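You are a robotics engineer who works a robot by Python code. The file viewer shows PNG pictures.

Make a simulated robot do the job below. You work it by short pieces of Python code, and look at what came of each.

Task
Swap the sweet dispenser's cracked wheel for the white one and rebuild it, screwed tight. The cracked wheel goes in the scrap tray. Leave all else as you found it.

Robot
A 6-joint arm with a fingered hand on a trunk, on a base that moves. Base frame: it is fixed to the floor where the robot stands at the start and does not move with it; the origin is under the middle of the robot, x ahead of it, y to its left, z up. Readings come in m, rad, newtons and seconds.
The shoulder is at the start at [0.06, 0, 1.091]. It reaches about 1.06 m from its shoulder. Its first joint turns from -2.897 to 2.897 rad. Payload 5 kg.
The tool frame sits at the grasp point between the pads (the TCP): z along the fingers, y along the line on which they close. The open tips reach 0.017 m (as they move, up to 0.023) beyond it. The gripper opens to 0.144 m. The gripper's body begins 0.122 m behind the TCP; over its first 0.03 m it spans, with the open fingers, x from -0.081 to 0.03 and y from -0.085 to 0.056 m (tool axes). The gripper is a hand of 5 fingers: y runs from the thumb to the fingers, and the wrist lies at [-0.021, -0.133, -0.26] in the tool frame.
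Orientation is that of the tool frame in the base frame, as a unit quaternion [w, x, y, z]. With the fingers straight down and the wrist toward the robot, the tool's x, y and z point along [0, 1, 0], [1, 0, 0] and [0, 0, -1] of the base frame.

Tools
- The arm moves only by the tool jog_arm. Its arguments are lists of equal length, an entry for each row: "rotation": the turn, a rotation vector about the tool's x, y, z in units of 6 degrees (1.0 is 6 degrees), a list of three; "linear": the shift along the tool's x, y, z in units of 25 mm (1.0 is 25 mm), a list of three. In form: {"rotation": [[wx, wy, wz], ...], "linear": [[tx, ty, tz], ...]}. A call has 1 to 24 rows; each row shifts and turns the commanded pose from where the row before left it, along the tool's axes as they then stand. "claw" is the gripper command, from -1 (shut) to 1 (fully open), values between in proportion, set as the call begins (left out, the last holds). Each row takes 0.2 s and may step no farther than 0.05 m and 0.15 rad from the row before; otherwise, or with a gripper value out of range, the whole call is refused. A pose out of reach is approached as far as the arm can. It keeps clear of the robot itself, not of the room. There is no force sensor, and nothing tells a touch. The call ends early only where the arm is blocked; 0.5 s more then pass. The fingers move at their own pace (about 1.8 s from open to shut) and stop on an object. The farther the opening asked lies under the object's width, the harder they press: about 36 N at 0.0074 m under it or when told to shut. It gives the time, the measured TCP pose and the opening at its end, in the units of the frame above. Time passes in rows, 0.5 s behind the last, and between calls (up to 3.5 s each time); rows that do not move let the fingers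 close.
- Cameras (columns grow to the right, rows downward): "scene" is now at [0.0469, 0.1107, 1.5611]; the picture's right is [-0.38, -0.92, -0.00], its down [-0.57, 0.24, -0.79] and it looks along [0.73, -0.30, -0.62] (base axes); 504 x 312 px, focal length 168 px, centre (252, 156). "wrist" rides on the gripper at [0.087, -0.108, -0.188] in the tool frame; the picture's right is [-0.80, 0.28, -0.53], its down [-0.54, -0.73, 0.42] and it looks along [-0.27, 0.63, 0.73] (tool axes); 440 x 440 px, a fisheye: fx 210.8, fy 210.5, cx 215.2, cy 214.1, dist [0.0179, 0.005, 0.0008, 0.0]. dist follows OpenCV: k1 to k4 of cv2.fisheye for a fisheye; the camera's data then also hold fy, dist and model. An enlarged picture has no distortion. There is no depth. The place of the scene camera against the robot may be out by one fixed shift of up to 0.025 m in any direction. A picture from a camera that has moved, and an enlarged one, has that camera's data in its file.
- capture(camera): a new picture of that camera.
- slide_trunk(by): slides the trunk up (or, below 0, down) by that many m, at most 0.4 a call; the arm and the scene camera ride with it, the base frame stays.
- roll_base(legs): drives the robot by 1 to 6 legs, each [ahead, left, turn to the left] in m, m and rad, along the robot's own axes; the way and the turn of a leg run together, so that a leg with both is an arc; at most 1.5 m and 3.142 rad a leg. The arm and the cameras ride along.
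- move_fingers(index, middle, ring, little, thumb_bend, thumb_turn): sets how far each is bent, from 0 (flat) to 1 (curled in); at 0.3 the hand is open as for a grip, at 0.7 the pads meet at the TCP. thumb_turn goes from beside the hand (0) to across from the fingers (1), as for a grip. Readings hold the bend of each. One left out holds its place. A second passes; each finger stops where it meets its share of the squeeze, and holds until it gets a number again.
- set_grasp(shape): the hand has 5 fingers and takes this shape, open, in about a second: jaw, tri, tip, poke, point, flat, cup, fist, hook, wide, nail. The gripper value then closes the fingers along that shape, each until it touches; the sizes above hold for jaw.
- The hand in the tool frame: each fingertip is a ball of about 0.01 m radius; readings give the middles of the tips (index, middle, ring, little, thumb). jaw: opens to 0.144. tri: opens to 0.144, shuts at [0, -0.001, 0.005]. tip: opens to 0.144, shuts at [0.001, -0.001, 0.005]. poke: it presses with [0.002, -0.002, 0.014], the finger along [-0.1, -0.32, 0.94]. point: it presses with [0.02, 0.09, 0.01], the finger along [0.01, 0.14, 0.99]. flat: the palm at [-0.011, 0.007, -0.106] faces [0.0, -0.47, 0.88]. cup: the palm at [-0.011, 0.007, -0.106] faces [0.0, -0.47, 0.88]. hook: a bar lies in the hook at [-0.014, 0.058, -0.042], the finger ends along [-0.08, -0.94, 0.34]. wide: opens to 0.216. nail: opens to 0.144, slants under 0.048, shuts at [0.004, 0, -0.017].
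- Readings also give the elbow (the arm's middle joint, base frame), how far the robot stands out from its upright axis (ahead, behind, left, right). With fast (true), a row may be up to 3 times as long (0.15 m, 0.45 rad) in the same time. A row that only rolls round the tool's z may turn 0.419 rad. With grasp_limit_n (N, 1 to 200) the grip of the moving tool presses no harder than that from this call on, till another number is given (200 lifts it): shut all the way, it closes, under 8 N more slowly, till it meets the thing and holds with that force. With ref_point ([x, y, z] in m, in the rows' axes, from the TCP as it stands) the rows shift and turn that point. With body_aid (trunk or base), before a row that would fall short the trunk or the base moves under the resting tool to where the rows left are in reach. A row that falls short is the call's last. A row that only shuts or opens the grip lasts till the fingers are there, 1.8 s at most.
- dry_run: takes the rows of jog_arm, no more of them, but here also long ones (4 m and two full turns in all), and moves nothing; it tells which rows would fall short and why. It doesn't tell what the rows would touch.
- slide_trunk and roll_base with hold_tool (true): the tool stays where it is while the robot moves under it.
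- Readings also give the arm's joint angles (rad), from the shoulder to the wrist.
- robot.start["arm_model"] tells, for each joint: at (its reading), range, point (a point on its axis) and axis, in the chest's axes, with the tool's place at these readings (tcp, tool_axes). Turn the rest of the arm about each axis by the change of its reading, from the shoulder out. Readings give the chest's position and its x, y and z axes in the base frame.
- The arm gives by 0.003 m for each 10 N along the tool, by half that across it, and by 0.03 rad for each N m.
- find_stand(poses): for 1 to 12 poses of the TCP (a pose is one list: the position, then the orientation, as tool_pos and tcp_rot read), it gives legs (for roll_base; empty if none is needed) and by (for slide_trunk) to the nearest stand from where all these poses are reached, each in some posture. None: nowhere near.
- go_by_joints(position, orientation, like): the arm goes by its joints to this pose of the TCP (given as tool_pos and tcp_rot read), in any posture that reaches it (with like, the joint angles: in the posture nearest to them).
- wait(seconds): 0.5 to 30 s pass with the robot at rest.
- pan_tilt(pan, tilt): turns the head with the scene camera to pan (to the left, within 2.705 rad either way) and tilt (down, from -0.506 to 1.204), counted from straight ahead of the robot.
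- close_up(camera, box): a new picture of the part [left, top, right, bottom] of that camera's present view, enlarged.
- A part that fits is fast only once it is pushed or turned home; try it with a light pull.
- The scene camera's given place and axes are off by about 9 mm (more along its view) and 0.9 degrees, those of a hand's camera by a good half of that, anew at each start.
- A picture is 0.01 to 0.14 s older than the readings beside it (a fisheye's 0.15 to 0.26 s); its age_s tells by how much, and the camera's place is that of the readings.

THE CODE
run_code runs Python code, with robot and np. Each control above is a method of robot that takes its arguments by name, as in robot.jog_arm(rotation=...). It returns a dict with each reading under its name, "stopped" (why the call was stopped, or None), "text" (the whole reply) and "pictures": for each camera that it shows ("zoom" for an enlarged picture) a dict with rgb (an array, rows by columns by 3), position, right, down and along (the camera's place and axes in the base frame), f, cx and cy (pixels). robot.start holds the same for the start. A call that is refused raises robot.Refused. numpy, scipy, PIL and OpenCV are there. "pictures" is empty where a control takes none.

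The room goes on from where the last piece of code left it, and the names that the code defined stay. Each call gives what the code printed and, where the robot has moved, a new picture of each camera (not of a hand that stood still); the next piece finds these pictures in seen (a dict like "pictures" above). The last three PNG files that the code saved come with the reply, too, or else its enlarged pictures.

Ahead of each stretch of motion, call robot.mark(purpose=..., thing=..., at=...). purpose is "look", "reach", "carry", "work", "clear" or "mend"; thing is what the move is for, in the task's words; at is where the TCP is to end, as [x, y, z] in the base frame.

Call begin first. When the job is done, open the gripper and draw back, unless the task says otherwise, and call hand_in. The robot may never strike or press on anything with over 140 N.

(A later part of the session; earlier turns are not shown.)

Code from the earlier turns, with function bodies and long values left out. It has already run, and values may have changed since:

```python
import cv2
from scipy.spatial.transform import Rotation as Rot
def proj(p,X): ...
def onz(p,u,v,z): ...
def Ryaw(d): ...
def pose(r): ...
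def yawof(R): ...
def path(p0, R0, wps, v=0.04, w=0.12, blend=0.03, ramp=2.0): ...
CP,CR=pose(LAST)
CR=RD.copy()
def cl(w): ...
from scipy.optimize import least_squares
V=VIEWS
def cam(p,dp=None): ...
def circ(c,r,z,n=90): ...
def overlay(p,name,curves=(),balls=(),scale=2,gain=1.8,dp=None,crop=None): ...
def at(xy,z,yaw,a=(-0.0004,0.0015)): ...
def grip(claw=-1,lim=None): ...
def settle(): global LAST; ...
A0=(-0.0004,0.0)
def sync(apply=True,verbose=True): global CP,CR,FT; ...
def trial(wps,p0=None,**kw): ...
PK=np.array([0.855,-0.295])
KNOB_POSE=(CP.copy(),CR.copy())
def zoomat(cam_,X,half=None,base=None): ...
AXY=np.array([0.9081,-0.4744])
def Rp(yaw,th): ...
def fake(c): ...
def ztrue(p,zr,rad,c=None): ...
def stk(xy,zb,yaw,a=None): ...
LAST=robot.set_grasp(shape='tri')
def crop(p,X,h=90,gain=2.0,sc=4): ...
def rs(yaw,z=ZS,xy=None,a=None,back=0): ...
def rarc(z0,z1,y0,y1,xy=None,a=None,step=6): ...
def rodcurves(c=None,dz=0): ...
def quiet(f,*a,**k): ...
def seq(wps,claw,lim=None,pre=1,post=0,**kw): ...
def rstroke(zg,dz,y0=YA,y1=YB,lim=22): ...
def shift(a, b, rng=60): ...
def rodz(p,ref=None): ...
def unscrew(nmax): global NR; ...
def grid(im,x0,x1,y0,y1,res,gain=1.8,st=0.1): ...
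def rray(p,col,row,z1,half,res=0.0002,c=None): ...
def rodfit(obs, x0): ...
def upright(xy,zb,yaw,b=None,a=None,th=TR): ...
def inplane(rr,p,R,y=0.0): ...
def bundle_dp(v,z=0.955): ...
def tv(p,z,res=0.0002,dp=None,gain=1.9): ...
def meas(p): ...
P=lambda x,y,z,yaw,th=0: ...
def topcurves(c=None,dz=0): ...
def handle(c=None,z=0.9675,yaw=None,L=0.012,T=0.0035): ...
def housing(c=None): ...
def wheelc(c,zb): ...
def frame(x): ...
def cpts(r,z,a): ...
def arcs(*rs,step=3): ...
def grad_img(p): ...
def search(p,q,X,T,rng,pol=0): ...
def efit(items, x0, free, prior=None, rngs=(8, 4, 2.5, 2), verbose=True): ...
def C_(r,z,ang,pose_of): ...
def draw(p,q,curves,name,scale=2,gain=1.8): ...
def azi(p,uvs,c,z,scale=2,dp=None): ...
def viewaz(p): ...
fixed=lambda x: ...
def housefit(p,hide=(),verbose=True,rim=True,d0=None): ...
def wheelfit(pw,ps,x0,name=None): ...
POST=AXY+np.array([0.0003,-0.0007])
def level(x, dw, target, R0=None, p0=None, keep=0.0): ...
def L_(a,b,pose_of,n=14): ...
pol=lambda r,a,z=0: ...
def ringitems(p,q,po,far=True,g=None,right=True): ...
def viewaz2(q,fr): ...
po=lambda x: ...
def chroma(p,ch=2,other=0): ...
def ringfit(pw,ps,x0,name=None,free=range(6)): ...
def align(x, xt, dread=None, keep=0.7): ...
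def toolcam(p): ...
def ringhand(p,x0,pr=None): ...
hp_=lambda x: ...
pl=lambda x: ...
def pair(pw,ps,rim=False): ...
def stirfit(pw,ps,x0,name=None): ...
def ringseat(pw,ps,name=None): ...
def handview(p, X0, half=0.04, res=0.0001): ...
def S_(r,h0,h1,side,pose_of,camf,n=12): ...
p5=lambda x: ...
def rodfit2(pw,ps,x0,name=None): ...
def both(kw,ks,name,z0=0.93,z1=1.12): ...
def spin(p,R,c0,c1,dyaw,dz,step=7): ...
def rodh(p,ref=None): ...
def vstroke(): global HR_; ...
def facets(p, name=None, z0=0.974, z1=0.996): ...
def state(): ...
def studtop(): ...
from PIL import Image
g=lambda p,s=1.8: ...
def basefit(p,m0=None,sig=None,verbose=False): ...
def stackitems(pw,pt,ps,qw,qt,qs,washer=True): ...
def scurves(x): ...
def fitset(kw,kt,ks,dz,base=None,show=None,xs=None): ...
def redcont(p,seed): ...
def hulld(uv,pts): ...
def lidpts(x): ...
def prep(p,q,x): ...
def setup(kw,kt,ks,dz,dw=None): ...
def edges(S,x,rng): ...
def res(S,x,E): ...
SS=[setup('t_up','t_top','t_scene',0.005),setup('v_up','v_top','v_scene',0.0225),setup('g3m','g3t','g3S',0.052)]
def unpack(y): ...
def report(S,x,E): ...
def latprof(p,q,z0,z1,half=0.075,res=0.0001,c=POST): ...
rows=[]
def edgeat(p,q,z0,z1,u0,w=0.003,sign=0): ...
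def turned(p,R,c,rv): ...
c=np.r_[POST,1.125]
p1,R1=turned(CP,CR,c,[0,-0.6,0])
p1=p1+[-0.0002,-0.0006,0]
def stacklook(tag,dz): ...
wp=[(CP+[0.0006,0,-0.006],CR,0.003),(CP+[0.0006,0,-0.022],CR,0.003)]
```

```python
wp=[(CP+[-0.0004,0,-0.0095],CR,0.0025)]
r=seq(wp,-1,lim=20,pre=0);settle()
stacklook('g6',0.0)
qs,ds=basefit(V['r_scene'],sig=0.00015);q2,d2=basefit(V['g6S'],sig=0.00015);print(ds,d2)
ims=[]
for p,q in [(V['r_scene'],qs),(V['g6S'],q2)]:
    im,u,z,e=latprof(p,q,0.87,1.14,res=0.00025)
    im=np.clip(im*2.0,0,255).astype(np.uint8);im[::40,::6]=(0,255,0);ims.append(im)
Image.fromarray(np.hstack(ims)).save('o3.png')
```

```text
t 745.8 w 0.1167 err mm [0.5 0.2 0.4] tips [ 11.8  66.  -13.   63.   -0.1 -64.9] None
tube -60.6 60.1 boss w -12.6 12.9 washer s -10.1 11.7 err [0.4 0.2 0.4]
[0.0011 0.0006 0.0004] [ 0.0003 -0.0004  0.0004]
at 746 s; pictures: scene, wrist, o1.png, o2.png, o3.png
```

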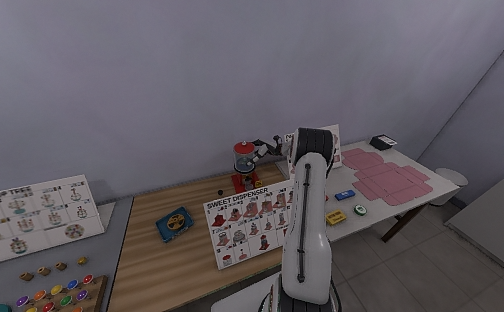

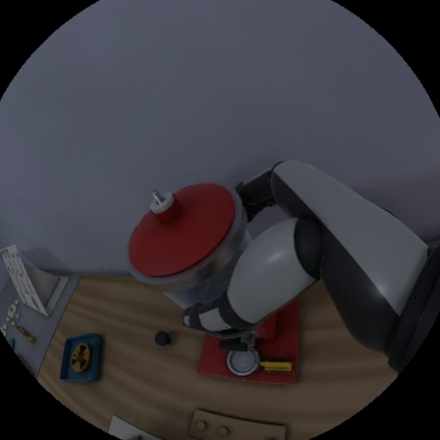

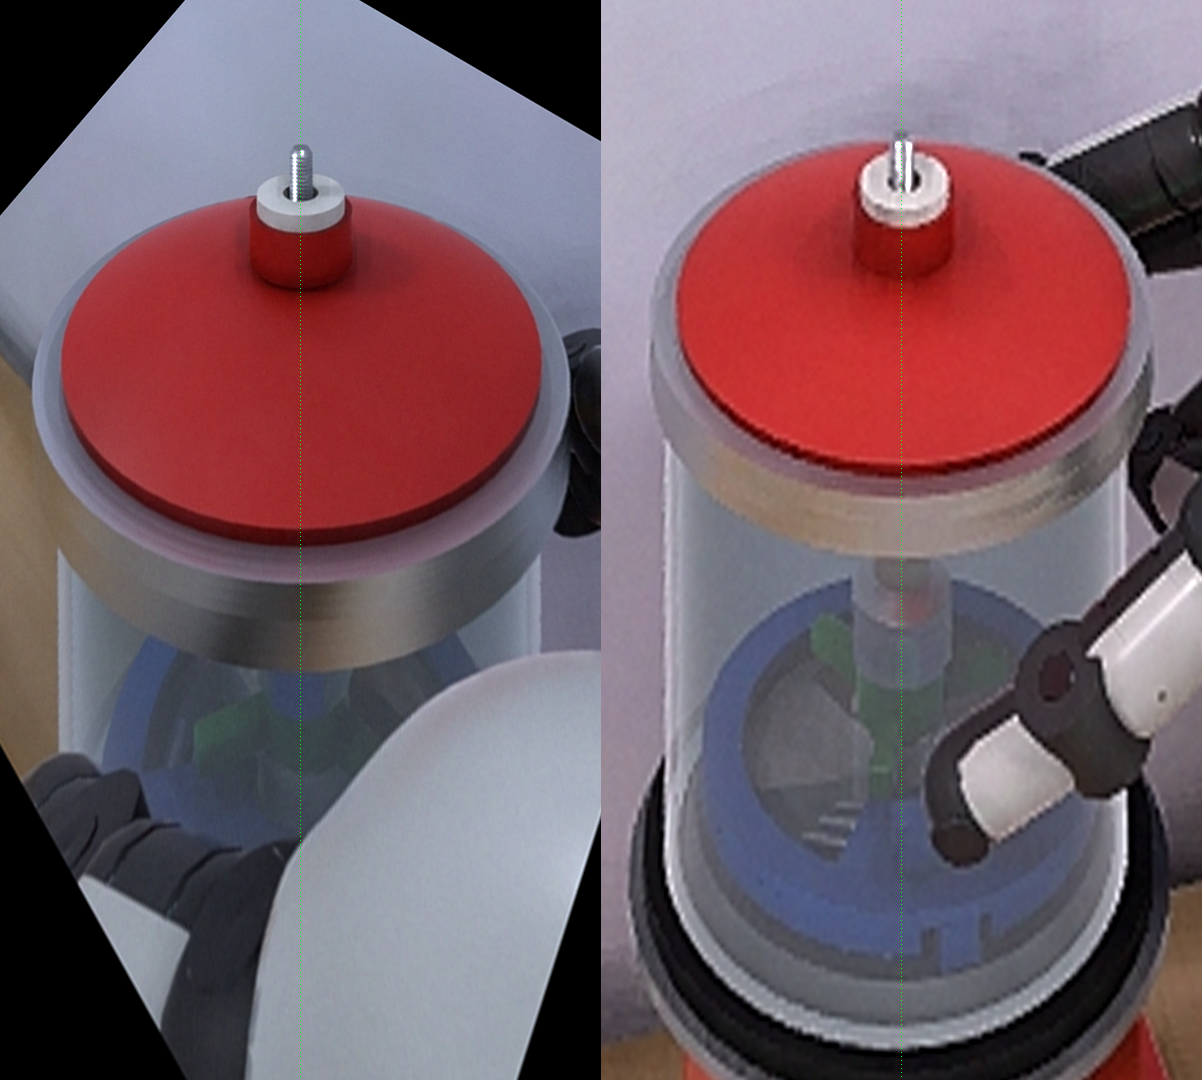

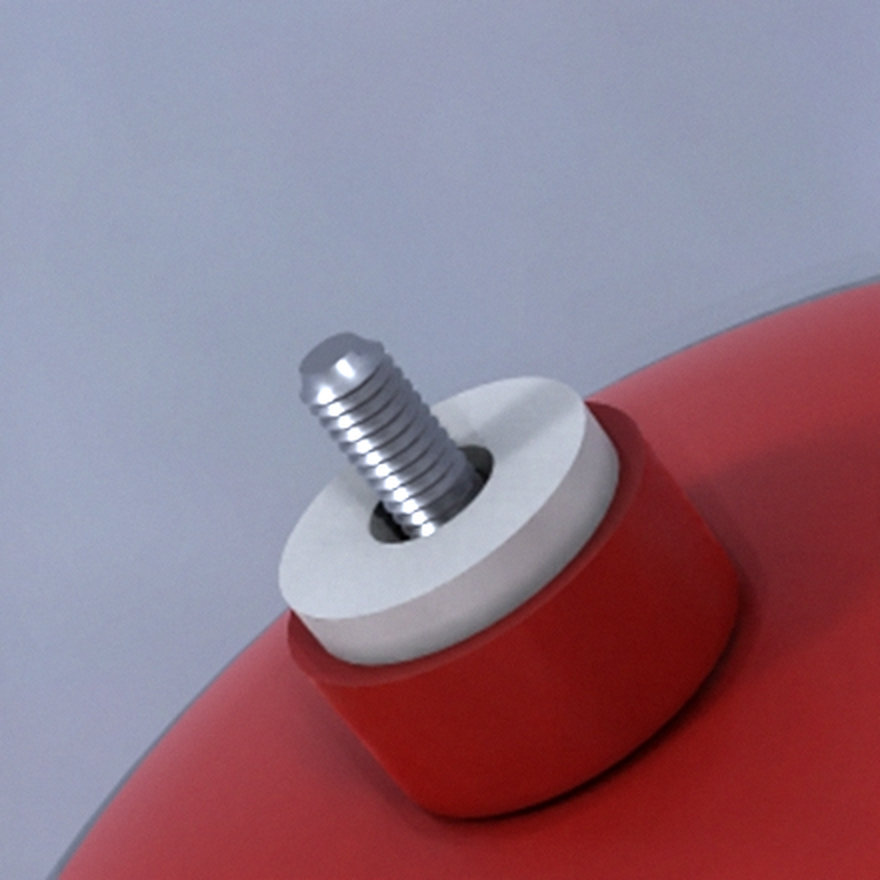

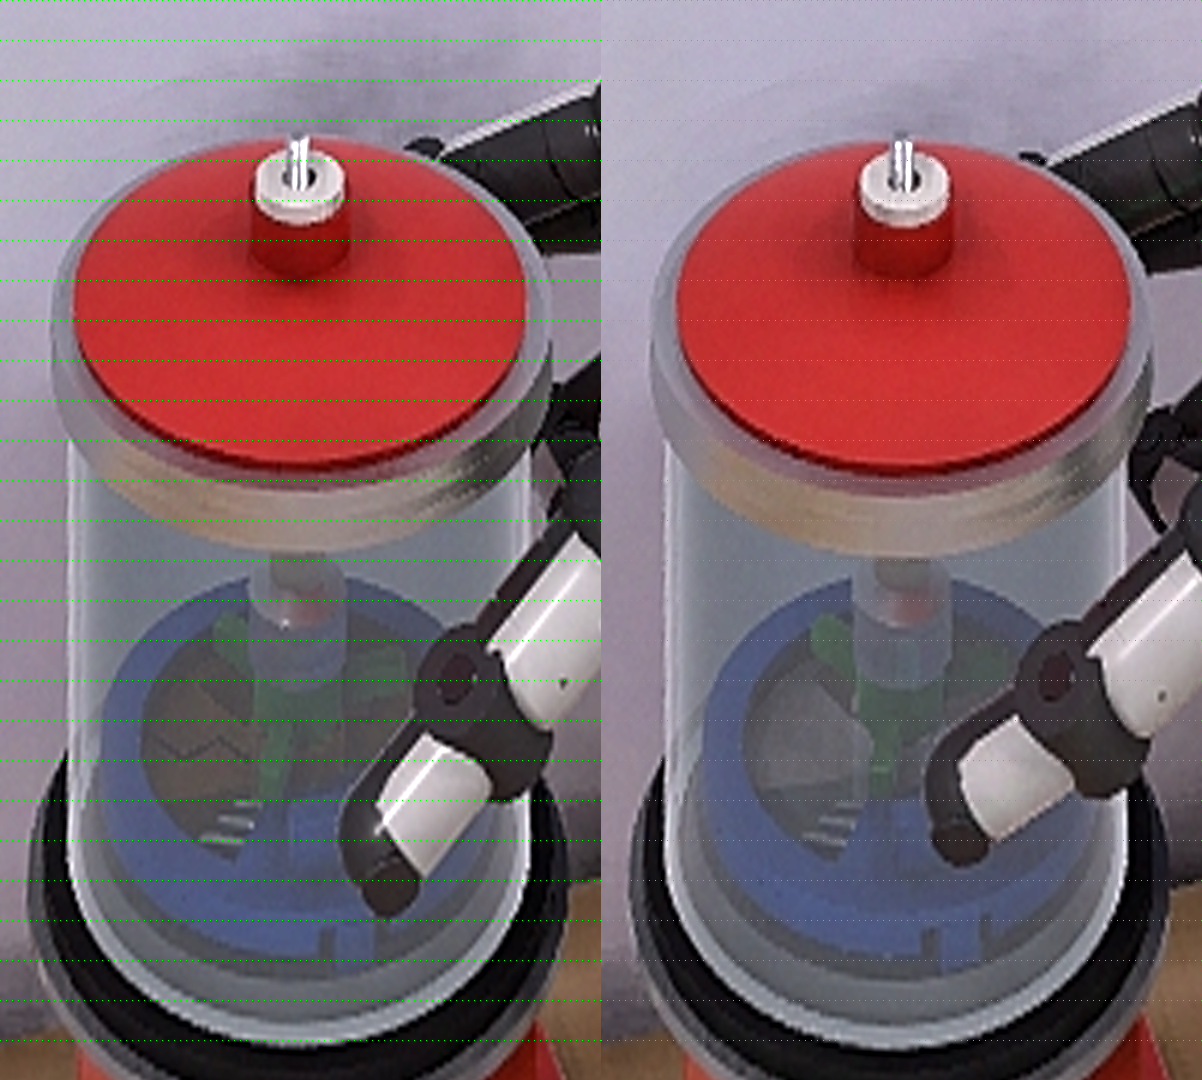

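```python
print(KNOB_POSE, PK)
CYL={'disp':(np.array(AXY),0.066,1.068),'top':(np.array(AXY),0.014,1.105)}
W1=(CP-0.075*CR[:,2],CR,0.018)
print(W1[0])
kp=KNOB_POSE[0]
wp=[W1,(np.array([0.888,-0.555,1.125]),Rp(-14,42),0.03),(np.array([0.885,-0.47,1.16]),Rp(-22,18),0.035),(np.array([0.862,-0.335,1.10]),Rp(-32,2),0.04),(np.r_[kp[:2],0.98],Ryaw(-35),0.04),(np.r_[kp[:2],0.862],Ryaw(-35),0.03)]
print(trial(wp[:1],ramp=2))
print(trial(wp[1:],p0=W1[:2],ramp=3))
V['kn0']=zoomat('wrist',np.r_[PK,0.815],36)
p=V['kn0']
overlay(p,'o1.png',[circ(PK,0.0155,0.822,40),circ(PK,0.0155,0.812,40),circ(PK,0.009,0.80,40)],dp=meas(p),gain=2.5)
```

```text
(array([ 0.8552, -0.2932,  0.8253]), array([[ 0.5733,  0.8194,  0.0006],
       [ 0.8194, -0.5733,  0.0001],
       [ 0.0005,  0.0004, -1.    ]])) [ 0.855 -0.295]
[ 0.8947 -0.5473  1.0381]
('rows 6 dq 0.03 err 0.0000 j6 1.25', {'card': 0.093, 'wall': 0.074, 'disp': 0.012, 'top': 0.064}, array([ 0.67,  0.89,  0.  ,  1.28,  0.94,  1.36, -1.24]))
('rows 20 dq 0.32 err 0.0000 j6 0.57', {'card': 0.079, 'wall': 0.083, 'disp': 0.035, 'top': 0.072}, array([-0.2 ,  0.67,  0.  ,  1.78, -1.31,  0.57,  1.67]))
at 746 s; pictures: o1.png
```

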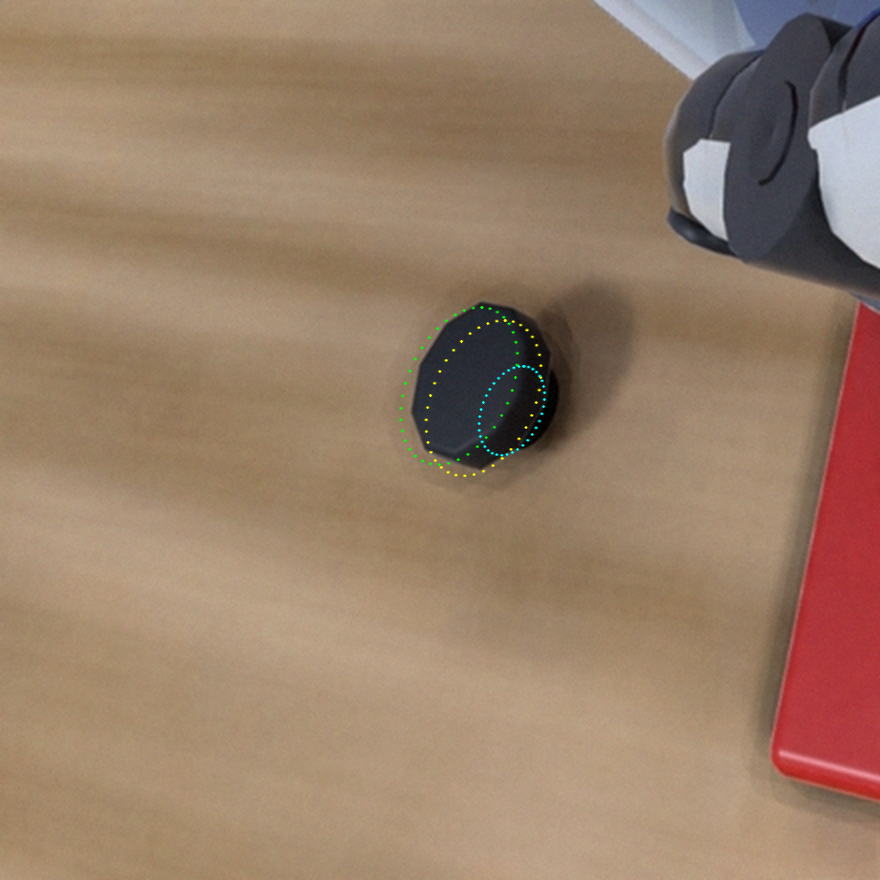

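```python
W2=(np.array([0.888,-0.552,1.135]),Rp(-14,42),0.028)
wpA=[W1,W2]
wpB=[(np.array([0.885,-0.47,1.165]),Rp(-22,20),0.028),(np.array([0.862,-0.335,1.11]),Rp(-31,4),0.03),(np.r_[kp[:2],0.98],Ryaw(-35),0.035),(np.r_[kp[:2],0.858],Ryaw(-35),0.028)]
print(trial(wpA,ramp=2),trial(wpB,p0=W2[:2],ramp=3,w=0.1))
# fingertips against the dispenser
def tipclear(pp,ft):
    m=9
    for p_,R_ in pp:
        X=p_+ft@R_.T
        for c_,r0,zt in [(POST,0.0625,1.068),(POST,0.014,1.105)]:
            m=min(m,(np.hypot(np.maximum(np.linalg.norm(X[:,:2]-c_,axis=1)-r0,0),np.maximum(X[:,2]-zt,0))-0.011).min())
    return round(m,4)
fo=np.array([[0.012,0.078,0.006],[-0.013,0.08,0.005],[0,-0.08,0.003],[-0.0347,-0.0102,-0.0861],[-0.05,-0.01,-0.095]]);fc=fo.copy();fc[:3,1]*=0.42
print(tipclear(path(CP,CR,wpA),fo),tipclear(path(*W2[:2],wpB,ramp=3,w=0.1),fo),tipclear(path(*W2[:2],wpB,ramp=3,w=0.1),fc))
assert tipclear(path(CP,CR,wpA),fo)>0.0
robot.mark(purpose='clear',thing='tube with its ring and lid',at=[float(x) for x in W2[0]])
r=seq(wpA,cl(0.140),lim=20,pre=3)
robot.mark(purpose='reach',thing='black knob',at=[float(x) for x in kp])
r=seq(wpB,cl(0.048),lim=25,pre=0,ramp=3,w=0.1)
settle()
V['kn1']=zoomat('wrist',np.r_[PK,0.825],45);p=V['kn1']
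overlay(p,'o1.png',[circ(PK,0.0155,0.822,40),circ(PK,0.0155,0.812,40),circ(PK,0.009,0.80,40)],dp=meas(p),gain=2.5)
V['kn1s']=zoomat('scene',np.r_[PK,0.84],42)
overlay(V['kn1s'],'o2.png',[circ(PK,0.0155,0.822,20),circ(PK,0.009,0.80,20)])
V['kn1d']=zoomat('scene',np.r_[AXY,1.0],42)
overlay(V['kn1d'],'o3.png',[])
```

```text
('rows 9 dq 0.08 err 0.0000 j6 1.14', {'card': 0.094, 'wall': 0.074, 'disp': 0.013, 'top': 0.065}, array([ 0.62,  0.59,  0.  ,  1.37,  0.74,  1.14, -0.97])) ('rows 20 dq 0.37 err 0.0000 j6 0.57', {'card': 0.076, 'wall': 0.097, 'disp': 0.035, 'top': 0.072}, array([-0.2 ,  0.68,  0.  ,  1.78, -1.32,  0.57,  1.69]))
0.0041 0.0238 0.0245
   t 750.0 w 0.1382 err mm [ 1.1  0.5 -1.4] tips [ 11.9  79.9 -11.8  80.1  -0.1 -81.1] None
   t 755.0 w 0.0484 err mm [ 1.  -0.8  1.7] tips [ 12.1  34.1 -12.1  34.1  -0.1 -35.1] None
at 755 s; pictures: scene, wrist, o1.png, o2.png, o3.png
```

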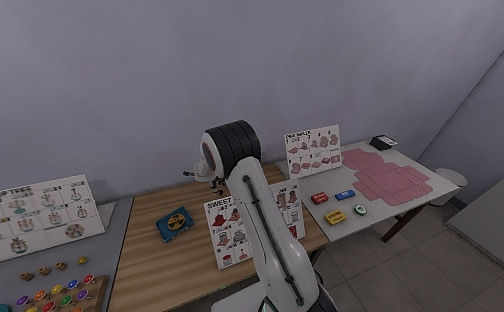

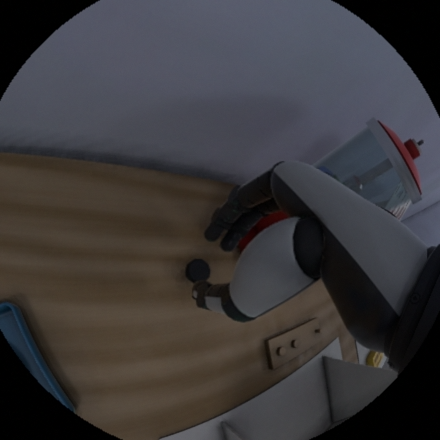

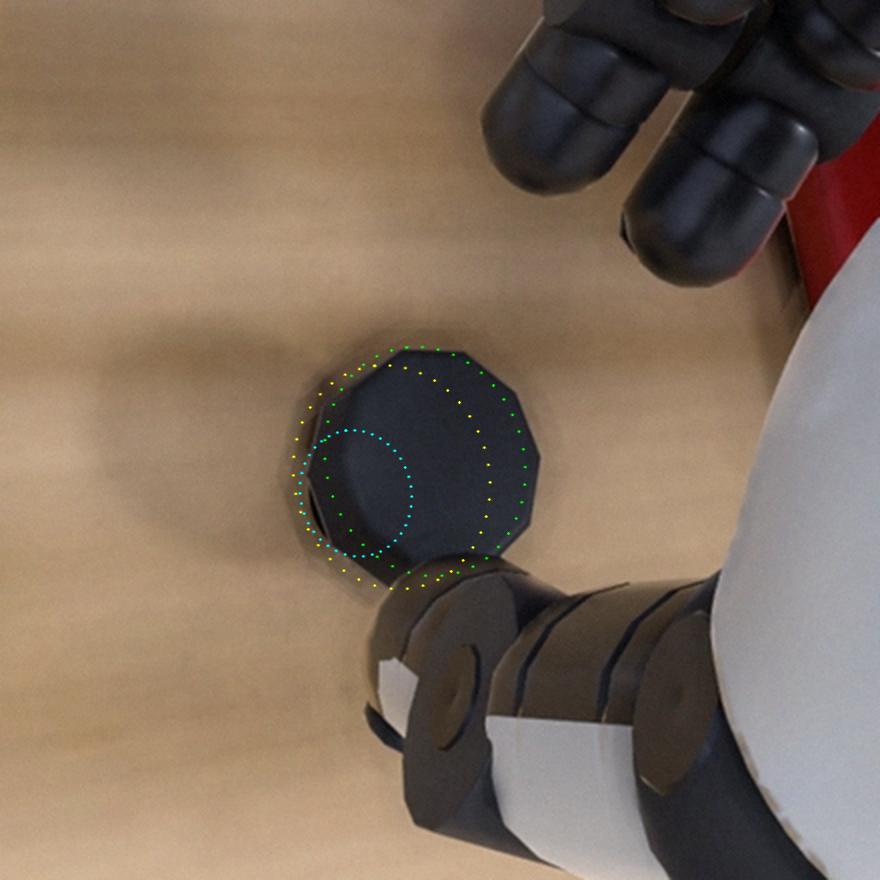

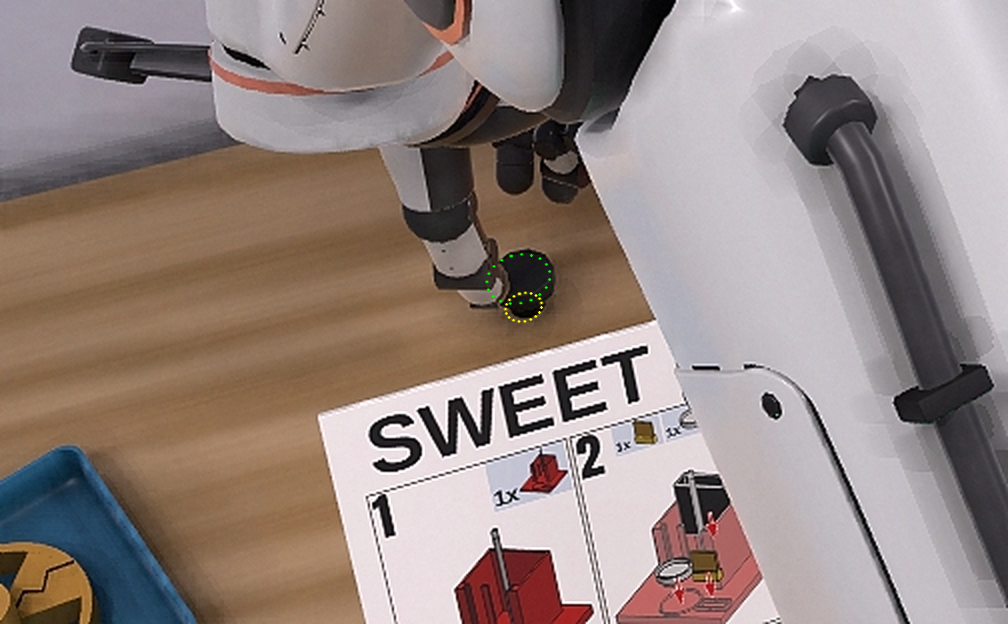

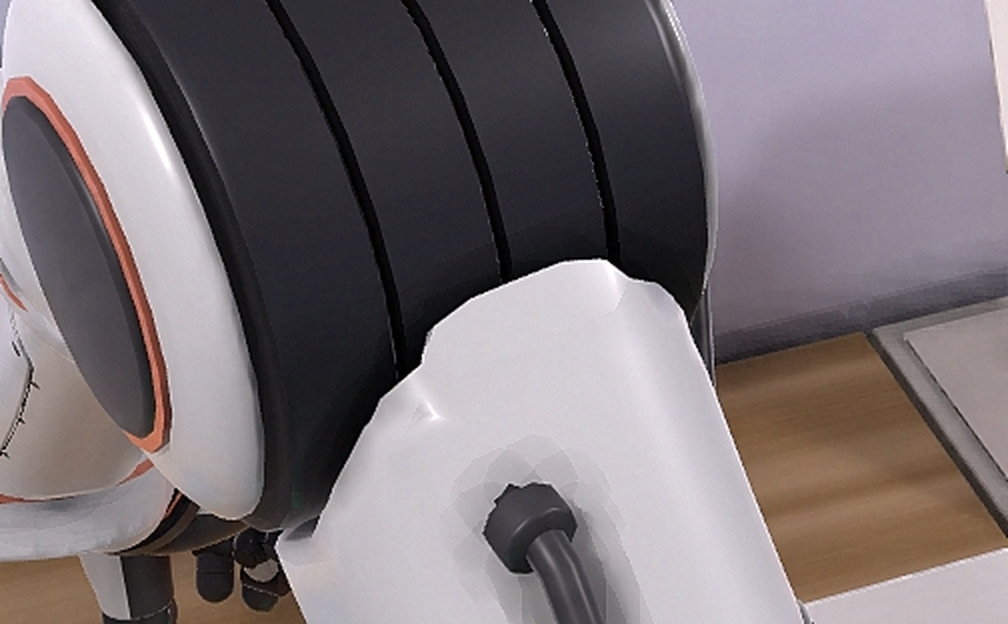

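```python
p=V['kn1'];q=cam(p,meas(p))
top=np.array([(403,350),(464,352),(515,393),(540,457),(530,525)])/2
bot=np.array([(323,382),(307,475),(330,548),(388,585)])/2
q0=cam(V['kn0'],meas(V['kn0']))
top0=np.array([(481,303),(443,325),(420,365),(412,412),(425,449)])/2
def kv(x,k,z): 
    a=x[3]+np.array(k)*np.pi/5;return np.stack([x[0]+x[2]*np.cos(a),x[1]+x[2]*np.sin(a),np.full(len(a),z)],1)
X=np.array([onz(q,u[0],u[1],0.822) for u in top]) if onz.__code__.co_argcount>=4 else np.array([onz(q,u,0.822) for u in top]);print(X)
a0=np.arctan2(X[0,1]-PK[1],X[0,0]-PK[0])
s=least_squares(lambda x:(proj(q,kv(x,-np.arange(5),0.822))-top).ravel(),[PK[0],PK[1],0.016,a0],x_scale=[1e-3,1e-3,1e-3,0.1]);print(s.x,np.degrees(s.x[3]),np.round(s.fun,1))
xk=s.x
X0=np.array([onz(q0,u[0],u[1],0.822) for u in top0]) if onz.__code__.co_argcount>=4 else np.array([onz(q0,u,0.822) for u in top0])
a0=np.arctan2(X0[0,1]-PK[1],X0[0,0]-PK[0])
s=least_squares(lambda x:(proj(q0,kv(x,np.arange(5),0.822))-top0).ravel(),[PK[0],PK[1],0.016,a0],x_scale=[1e-3,1e-3,1e-3,0.1]);print(s.x,np.degrees(s.x[3]),np.round(s.fun,1))
draw(p,q,[kv(xk,np.arange(10),0.822),kv(xk,np.arange(10),0.812),circ(xk[:2],0.009,0.80,30)],'o1.png',gain=3.5)
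for k in ['k_park','k_rel','k_disp','h_top','i_top','j_top']:
    print(k,V[k]['cam'],np.round(V[k]['CP'],4),round(yawof(V[k]['CR']),1),round(V[k]['f']))
ims=[np.array(Image.fromarray(g(V[k],2.5)).resize((440,440))) for k in ['k_park','k_rel','h_top','i_top','j_top','f_top']]
Image.fromarray(np.vstack([np.hstack(ims[:3]),np.hstack(ims[3:])])).save('o2.png')
```

```text
[[ 0.8702 -0.2943  0.822 ]
 [ 0.869  -0.304   0.822 ]
 [ 0.8623 -0.311   0.822 ]
 [ 0.853  -0.313   0.822 ]
 [ 0.844  -0.309   0.822 ]]
[ 0.8547 -0.2974  0.0157  0.1963] 11.249676288461522 [ 0.1  0.1 -0.2 -0.   0.1 -0.3  0.2  0.3 -0.2 -0.1]
[ 0.8564 -0.2972  0.0154  0.2076] 11.894523034289191 [-0.5 -0.   1.3 -0.3 -0.3  0.4 -0.4  0.5  0.  -0.5]
k_park wrist [ 0.8552 -0.2931  0.8253] -35.0 1205
k_rel wrist [ 0.8552 -0.2932  0.8253] -35.0 1205
k_disp wrist [ 0.8552 -0.2931  0.8253] -35.0 205
h_top wrist [ 0.9089 -0.4722  1.113 ] 45.0 950
i_top wrist [ 0.9077 -0.4741  1.1198] 45.0 946
j_top wrist [ 0.9077 -0.4741  1.1196] 45.0 1196
at 755 s; pictures: o1.png, o2.png
```

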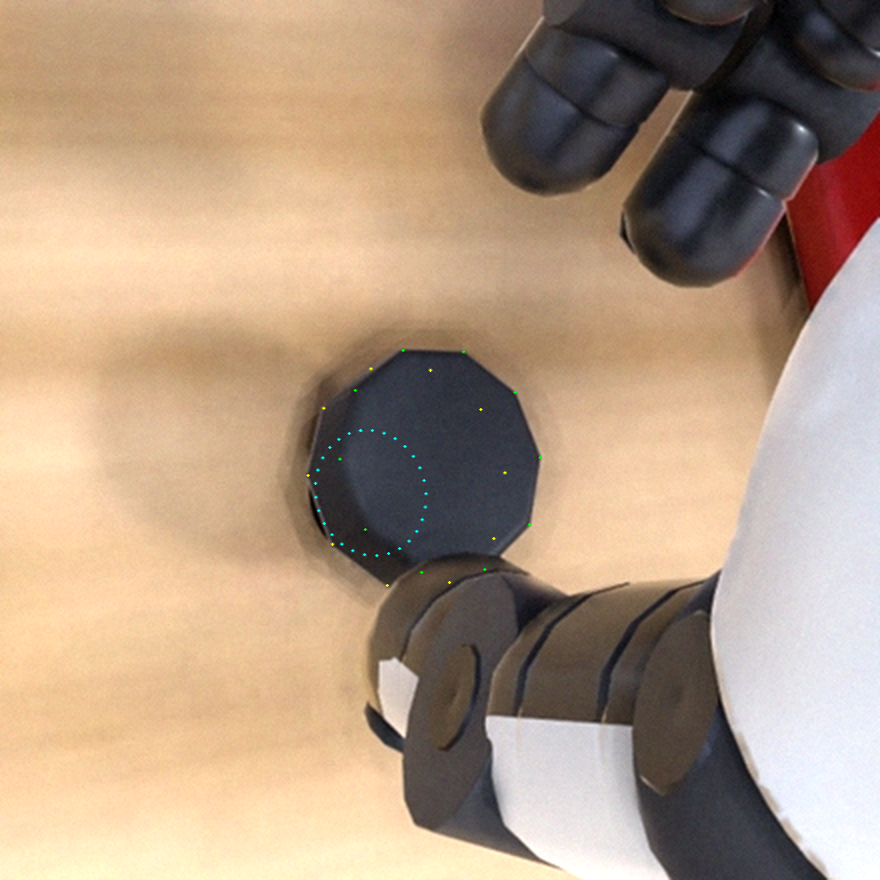

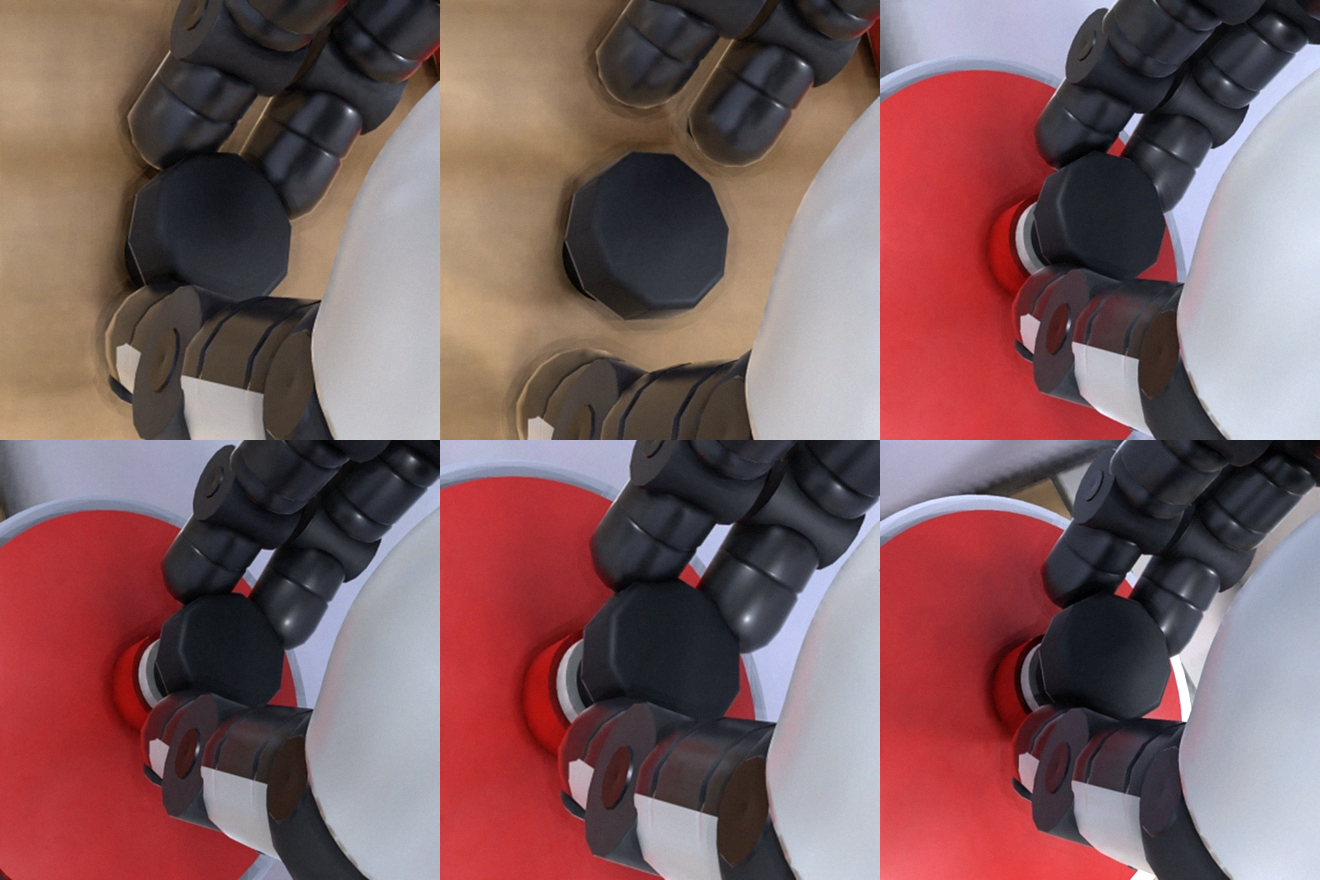

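```python
def knobfit(p,x0,ks,z,free=(0,1,3),q=None,rngs=(14,7,3),name=None):
    q=q or cam(p,meas(p))
    def m(x):
        Pn=[];T=[]
        for k in ks:
            a,b=kv(x,[k,k+1],x[4])
            for t in np.linspace(0.2,0.8,5): Pn.append(a+t*(b-a));T.append((b-a)/np.linalg.norm(b-a))
        return np.array(Pn),np.array(T)
    x=efit([(p,lambda x:q,m,0,1)],np.r_[x0[:4],z],free,rngs=rngs)
    if name: draw(p,q,[kv(x,np.arange(10),x[4]),kv(x,np.arange(10),x[4]-0.01),m(x)[0]],name,gain=3)
    return x
for z in (0.822,0.8235,0.825):
    x0=xk.copy();x0[1]+=(z-0.822)*0.62
    xa=knobfit(V['kn1'],x0,[-4,-3,-2,-1],z,free=(0,1,2,3))
    x0=xa.copy();x0[1]+=0.001
    xb=knobfit(V['k_rel'],x0,[-6,-5,-4,-3,-2,-1],z,free=(0,1,2,3),name='o1.png')
    print(z,np.round(xa[:3],4),np.round(xb[:3],4),np.degrees([xa[3],xb[3]]))
print(np.round(V['k_rel']['meas'][0],4),np.round(V['k_park']['meas'][0],4))
for yw in (-43,-35,-25):
    print(yw,trial([at([0.8545,-0.2955],0.8248,yw,A0)],v=0.01))
```

```text
fit ['20:0.00/0.05']
 fit ['30:0.09/0.27']
0.822 [ 0.8548 -0.2975  0.0157] [ 0.8539 -0.2989  0.016 ] [10.7497 11.5042]
 fit ['20:0.01/0.03']
 fit ['30:0.11/0.32']
0.8235 [ 0.8545 -0.2966  0.0156] [ 0.8537 -0.2979  0.0158] [10.7935 11.4936]
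 fit ['20:0.03/0.06']
 fit ['30:0.02/0.31']
0.825 [ 0.8543 -0.2957  0.0155] [ 0.8534 -0.2968  0.0157] [10.7883 11.44  ]
[ 0.8532 -0.2945  0.8251] [ 0.8532 -0.2945  0.825 ]
-43 ('rows 5 dq 0.03 err 0.0000 j6 0.58', {'card': 0.065, 'wall': 0.129, 'disp': 0.039, 'top': 0.091}, array([-0.22,  0.77,  0.  ,  1.73, -1.34,  0.66,  1.79]))
-35 ('rows 5 dq 0.03 err 0.0000 j6 0.54', {'card': 0.058, 'wall': 0.129, 'disp': 0.037, 'top': 0.089}, array([-0.2 ,  0.74,  0.  ,  1.77, -1.42,  0.54,  1.8 ]))
-25 ('rows 5 dq 0.07 err 0.0000 j6 0.40', {'card': 0.053, 'wall': 0.129, 'disp': 0.032, 'top': 0.084}, array([-0.16,  0.72,  0.  ,  1.82, -1.54,  0.4 ,  1.83]))
at 755 s; pictures: o1.png
```

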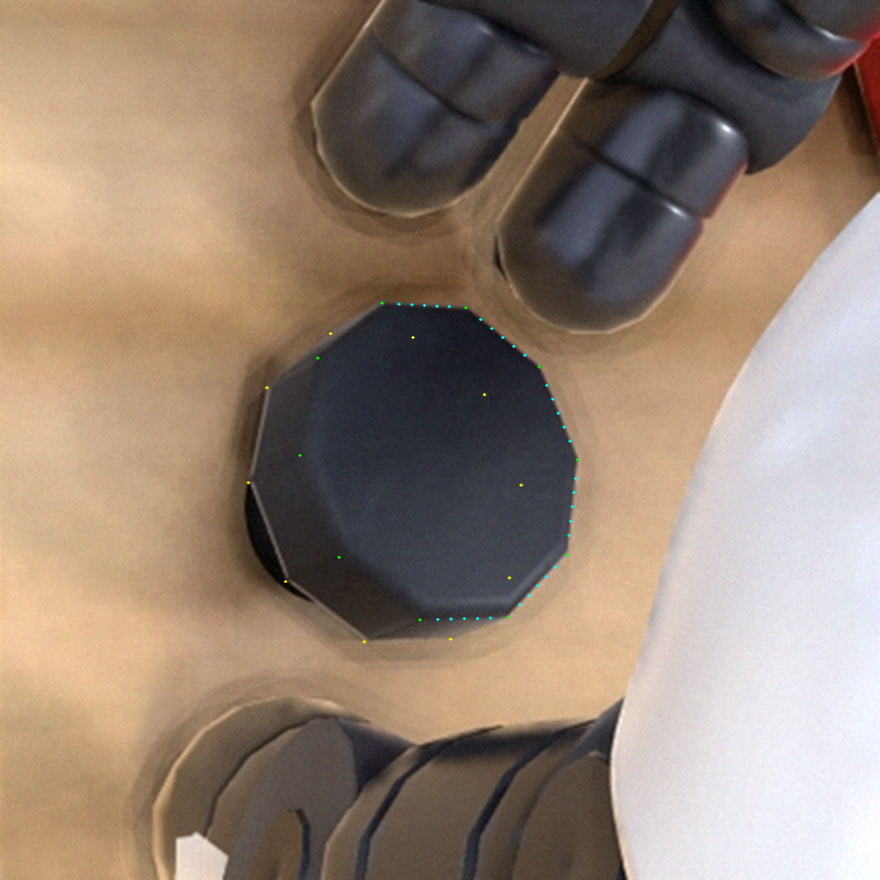

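```python
tgt=at([0.8546,-0.2958],0.8245,-43,A0)
r=seq([(tgt[0]+[0,0,0.012],tgt[1],0.012),tgt+(0.006,)],cl(0.048),lim=20,pre=0)
r=grip(-1,20);print(r['fingertips'])
settle()
V['kn2']=zoomat('wrist',np.r_[PK,0.82],40);p=V['kn2']
x=knobfit(p,np.r_[0.8543,-0.2962,0.0157,xk[3]],[-4,-3],0.825,free=(0,1,3),name='o1.png');print(x,np.degrees(x[3]))
print('in hand',np.round(CR.T@(np.r_[x[:2],0.825]-pose(LAST)[0])*1000,1))
V['kn2s']=zoomat('scene',np.r_[PK,0.82],42);overlay(V['kn2s'],'o2.png',[])
```

```text
t 756.7 w 0.0484 err mm [ 1.4 -0.7  0.2] tips [ 11.7  34.1 -11.8  34.1   0.1 -35.1] None
t 758.2 pos [ 0.856  -0.2962  0.8247] yaw -42.8 tilt 0.26 w 0.0242 err mm [ 1.1 -0.6  0.4] rot err deg [-0.01  0.27  0.19] stopped None
  sync: shift mm [-0.04 -0.01 -0.  ] turn deg [ 0. -0. -0.] rms 0.23 ->  [ 0.8549 -0.2956  0.8243] yaw -43.01 reading-start mm [ 1.1 -0.6  0.4]
[[0.0121, 0.0206, 0.0061], [-0.0119, 0.0226, 0.0051], [-0.0357, -0.0106, -0.0819], [-0.0517, -0.0114, -0.0906], [-0.0001, -0.0231, 0.0036]]
 fit ['10:-0.00/0.27']
[ 0.8573 -0.2981  0.0157  0.1636  0.825 ] 9.372477768152095
in hand [-0.4  2.3 -0.5]
at 759 s; pictures: scene, wrist, o1.png, o2.png
```

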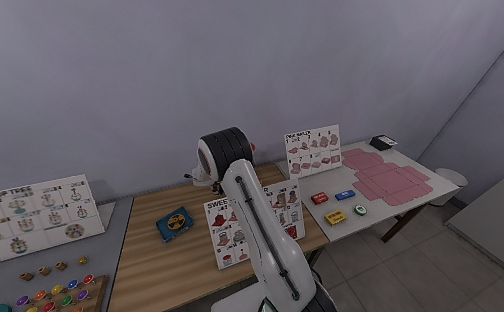

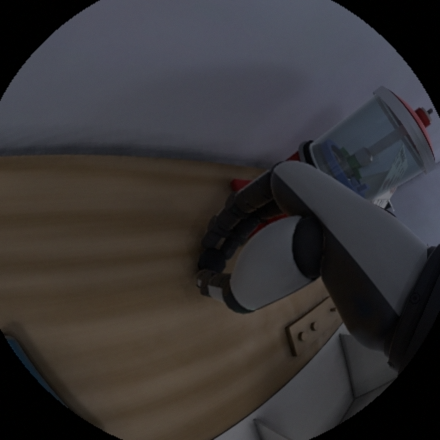

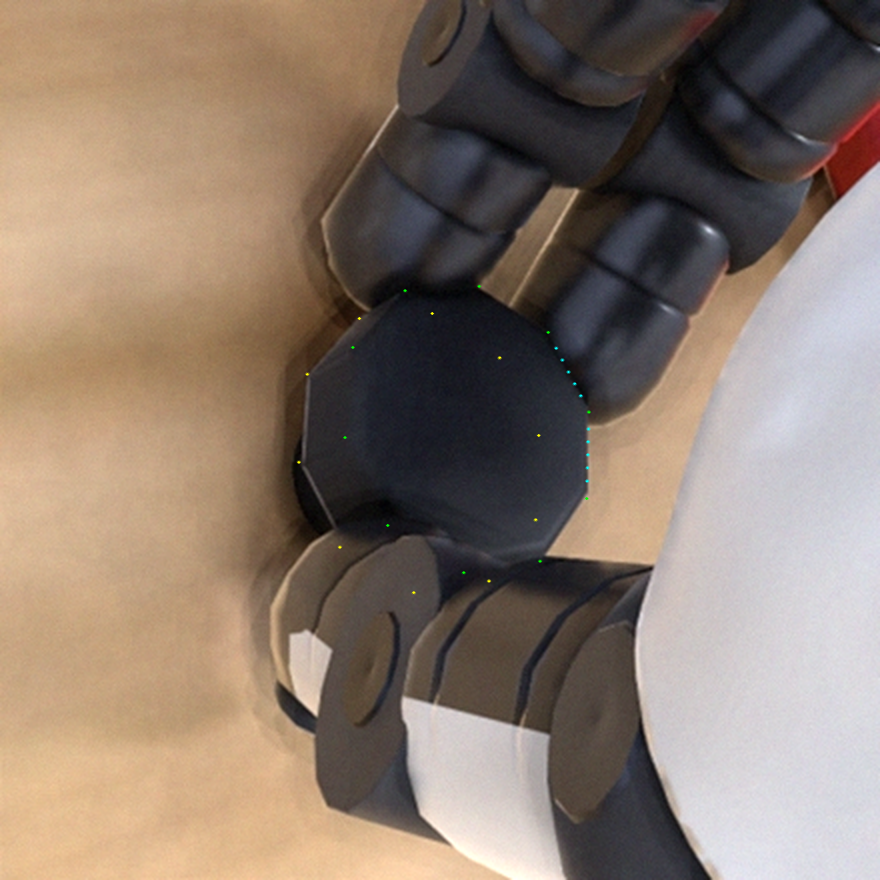

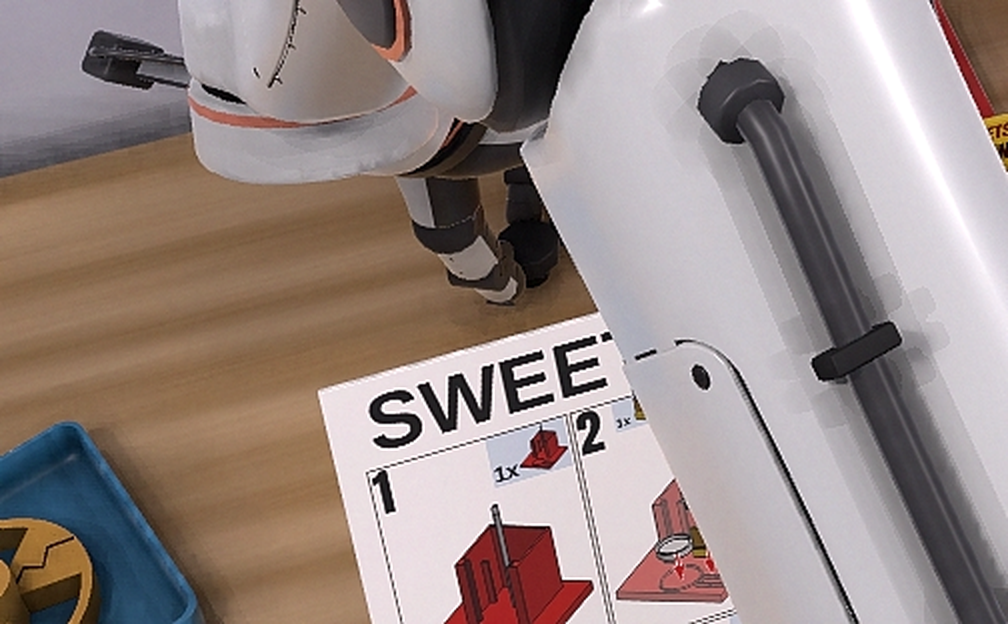

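```python
AK=(0.0,0.001)
wp=[(CP+[0,0,0.04],CR,0.018),(np.array([0.86,-0.30,1.02]),Ryaw(-32),0.04),(np.array([0.875,-0.34,1.16]),Ryaw(0),0.04),at(POST,1.165,40,AK)+(0.03,),at(POST,1.137,45,AK)+(0.01,)]
print(trial(wp,ramp=3,w=0.125))
ft=np.vstack([FT,[[0,0,0.016]]]);print(tipclear(path(CP,CR,wp,ramp=3,w=0.125)[:-3],ft))
robot.mark(purpose='carry',thing='black knob',at=[float(x) for x in at(POST,1.122,45,AK)[0]])
r=seq(wp,-1,lim=20,pre=0,ramp=3,w=0.125);settle()
def knoblook(tag,z0=1.06,z1=1.16):
    V[tag+'w']=zoomat('wrist',np.r_[POST,1.112],40);V[tag+'s']=zoomat('scene',np.r_[AXY,1.06],42)
    qw=cam(V[tag+'w'],meas(V[tag+'w']));qs=cam(V[tag+'s'],np.array([0.0004,-0.0004,0.0004,0,0,0]))
    ims=[]
    for p,q in [(V[tag+'w'],qw),(V[tag+'s'],qs)]:
        im,u,z,e=latprof(p,q,z0,z1,half=0.03,res=0.0001)
        im=np.clip(255*(im/255.*2.2)**0.75,0,255).astype(np.uint8);im[::8,len(u)//2]=(0,255,0);im[::100,::20]=(0,255,255);ims.append(im)
    Image.fromarray(np.hstack(ims)).save('o1.png');Image.fromarray(g(V[tag+'w'],2.5)).resize((880,880),Image.LANCZOS).save('o2.png')
    return qw,qs
qw,qs=knoblook('kn3')
```

```text
('rows 21 dq 0.33 err 0.0000 j6 0.65', {'card': 0.067, 'wall': 0.025, 'disp': 0.032, 'top': 0.075}, array([ 0.37,  0.7 ,  0.  ,  0.98,  0.2 ,  1.46, -1.73]))
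0.0247
   t 763.9 w 0.0235 err mm [ 0.8  0.1 -0.2] tips [ 12.   21.2 -12.   21.2   0.9 -22.5] None
at 764 s; pictures: scene, wrist, o1.png, o2.png
```

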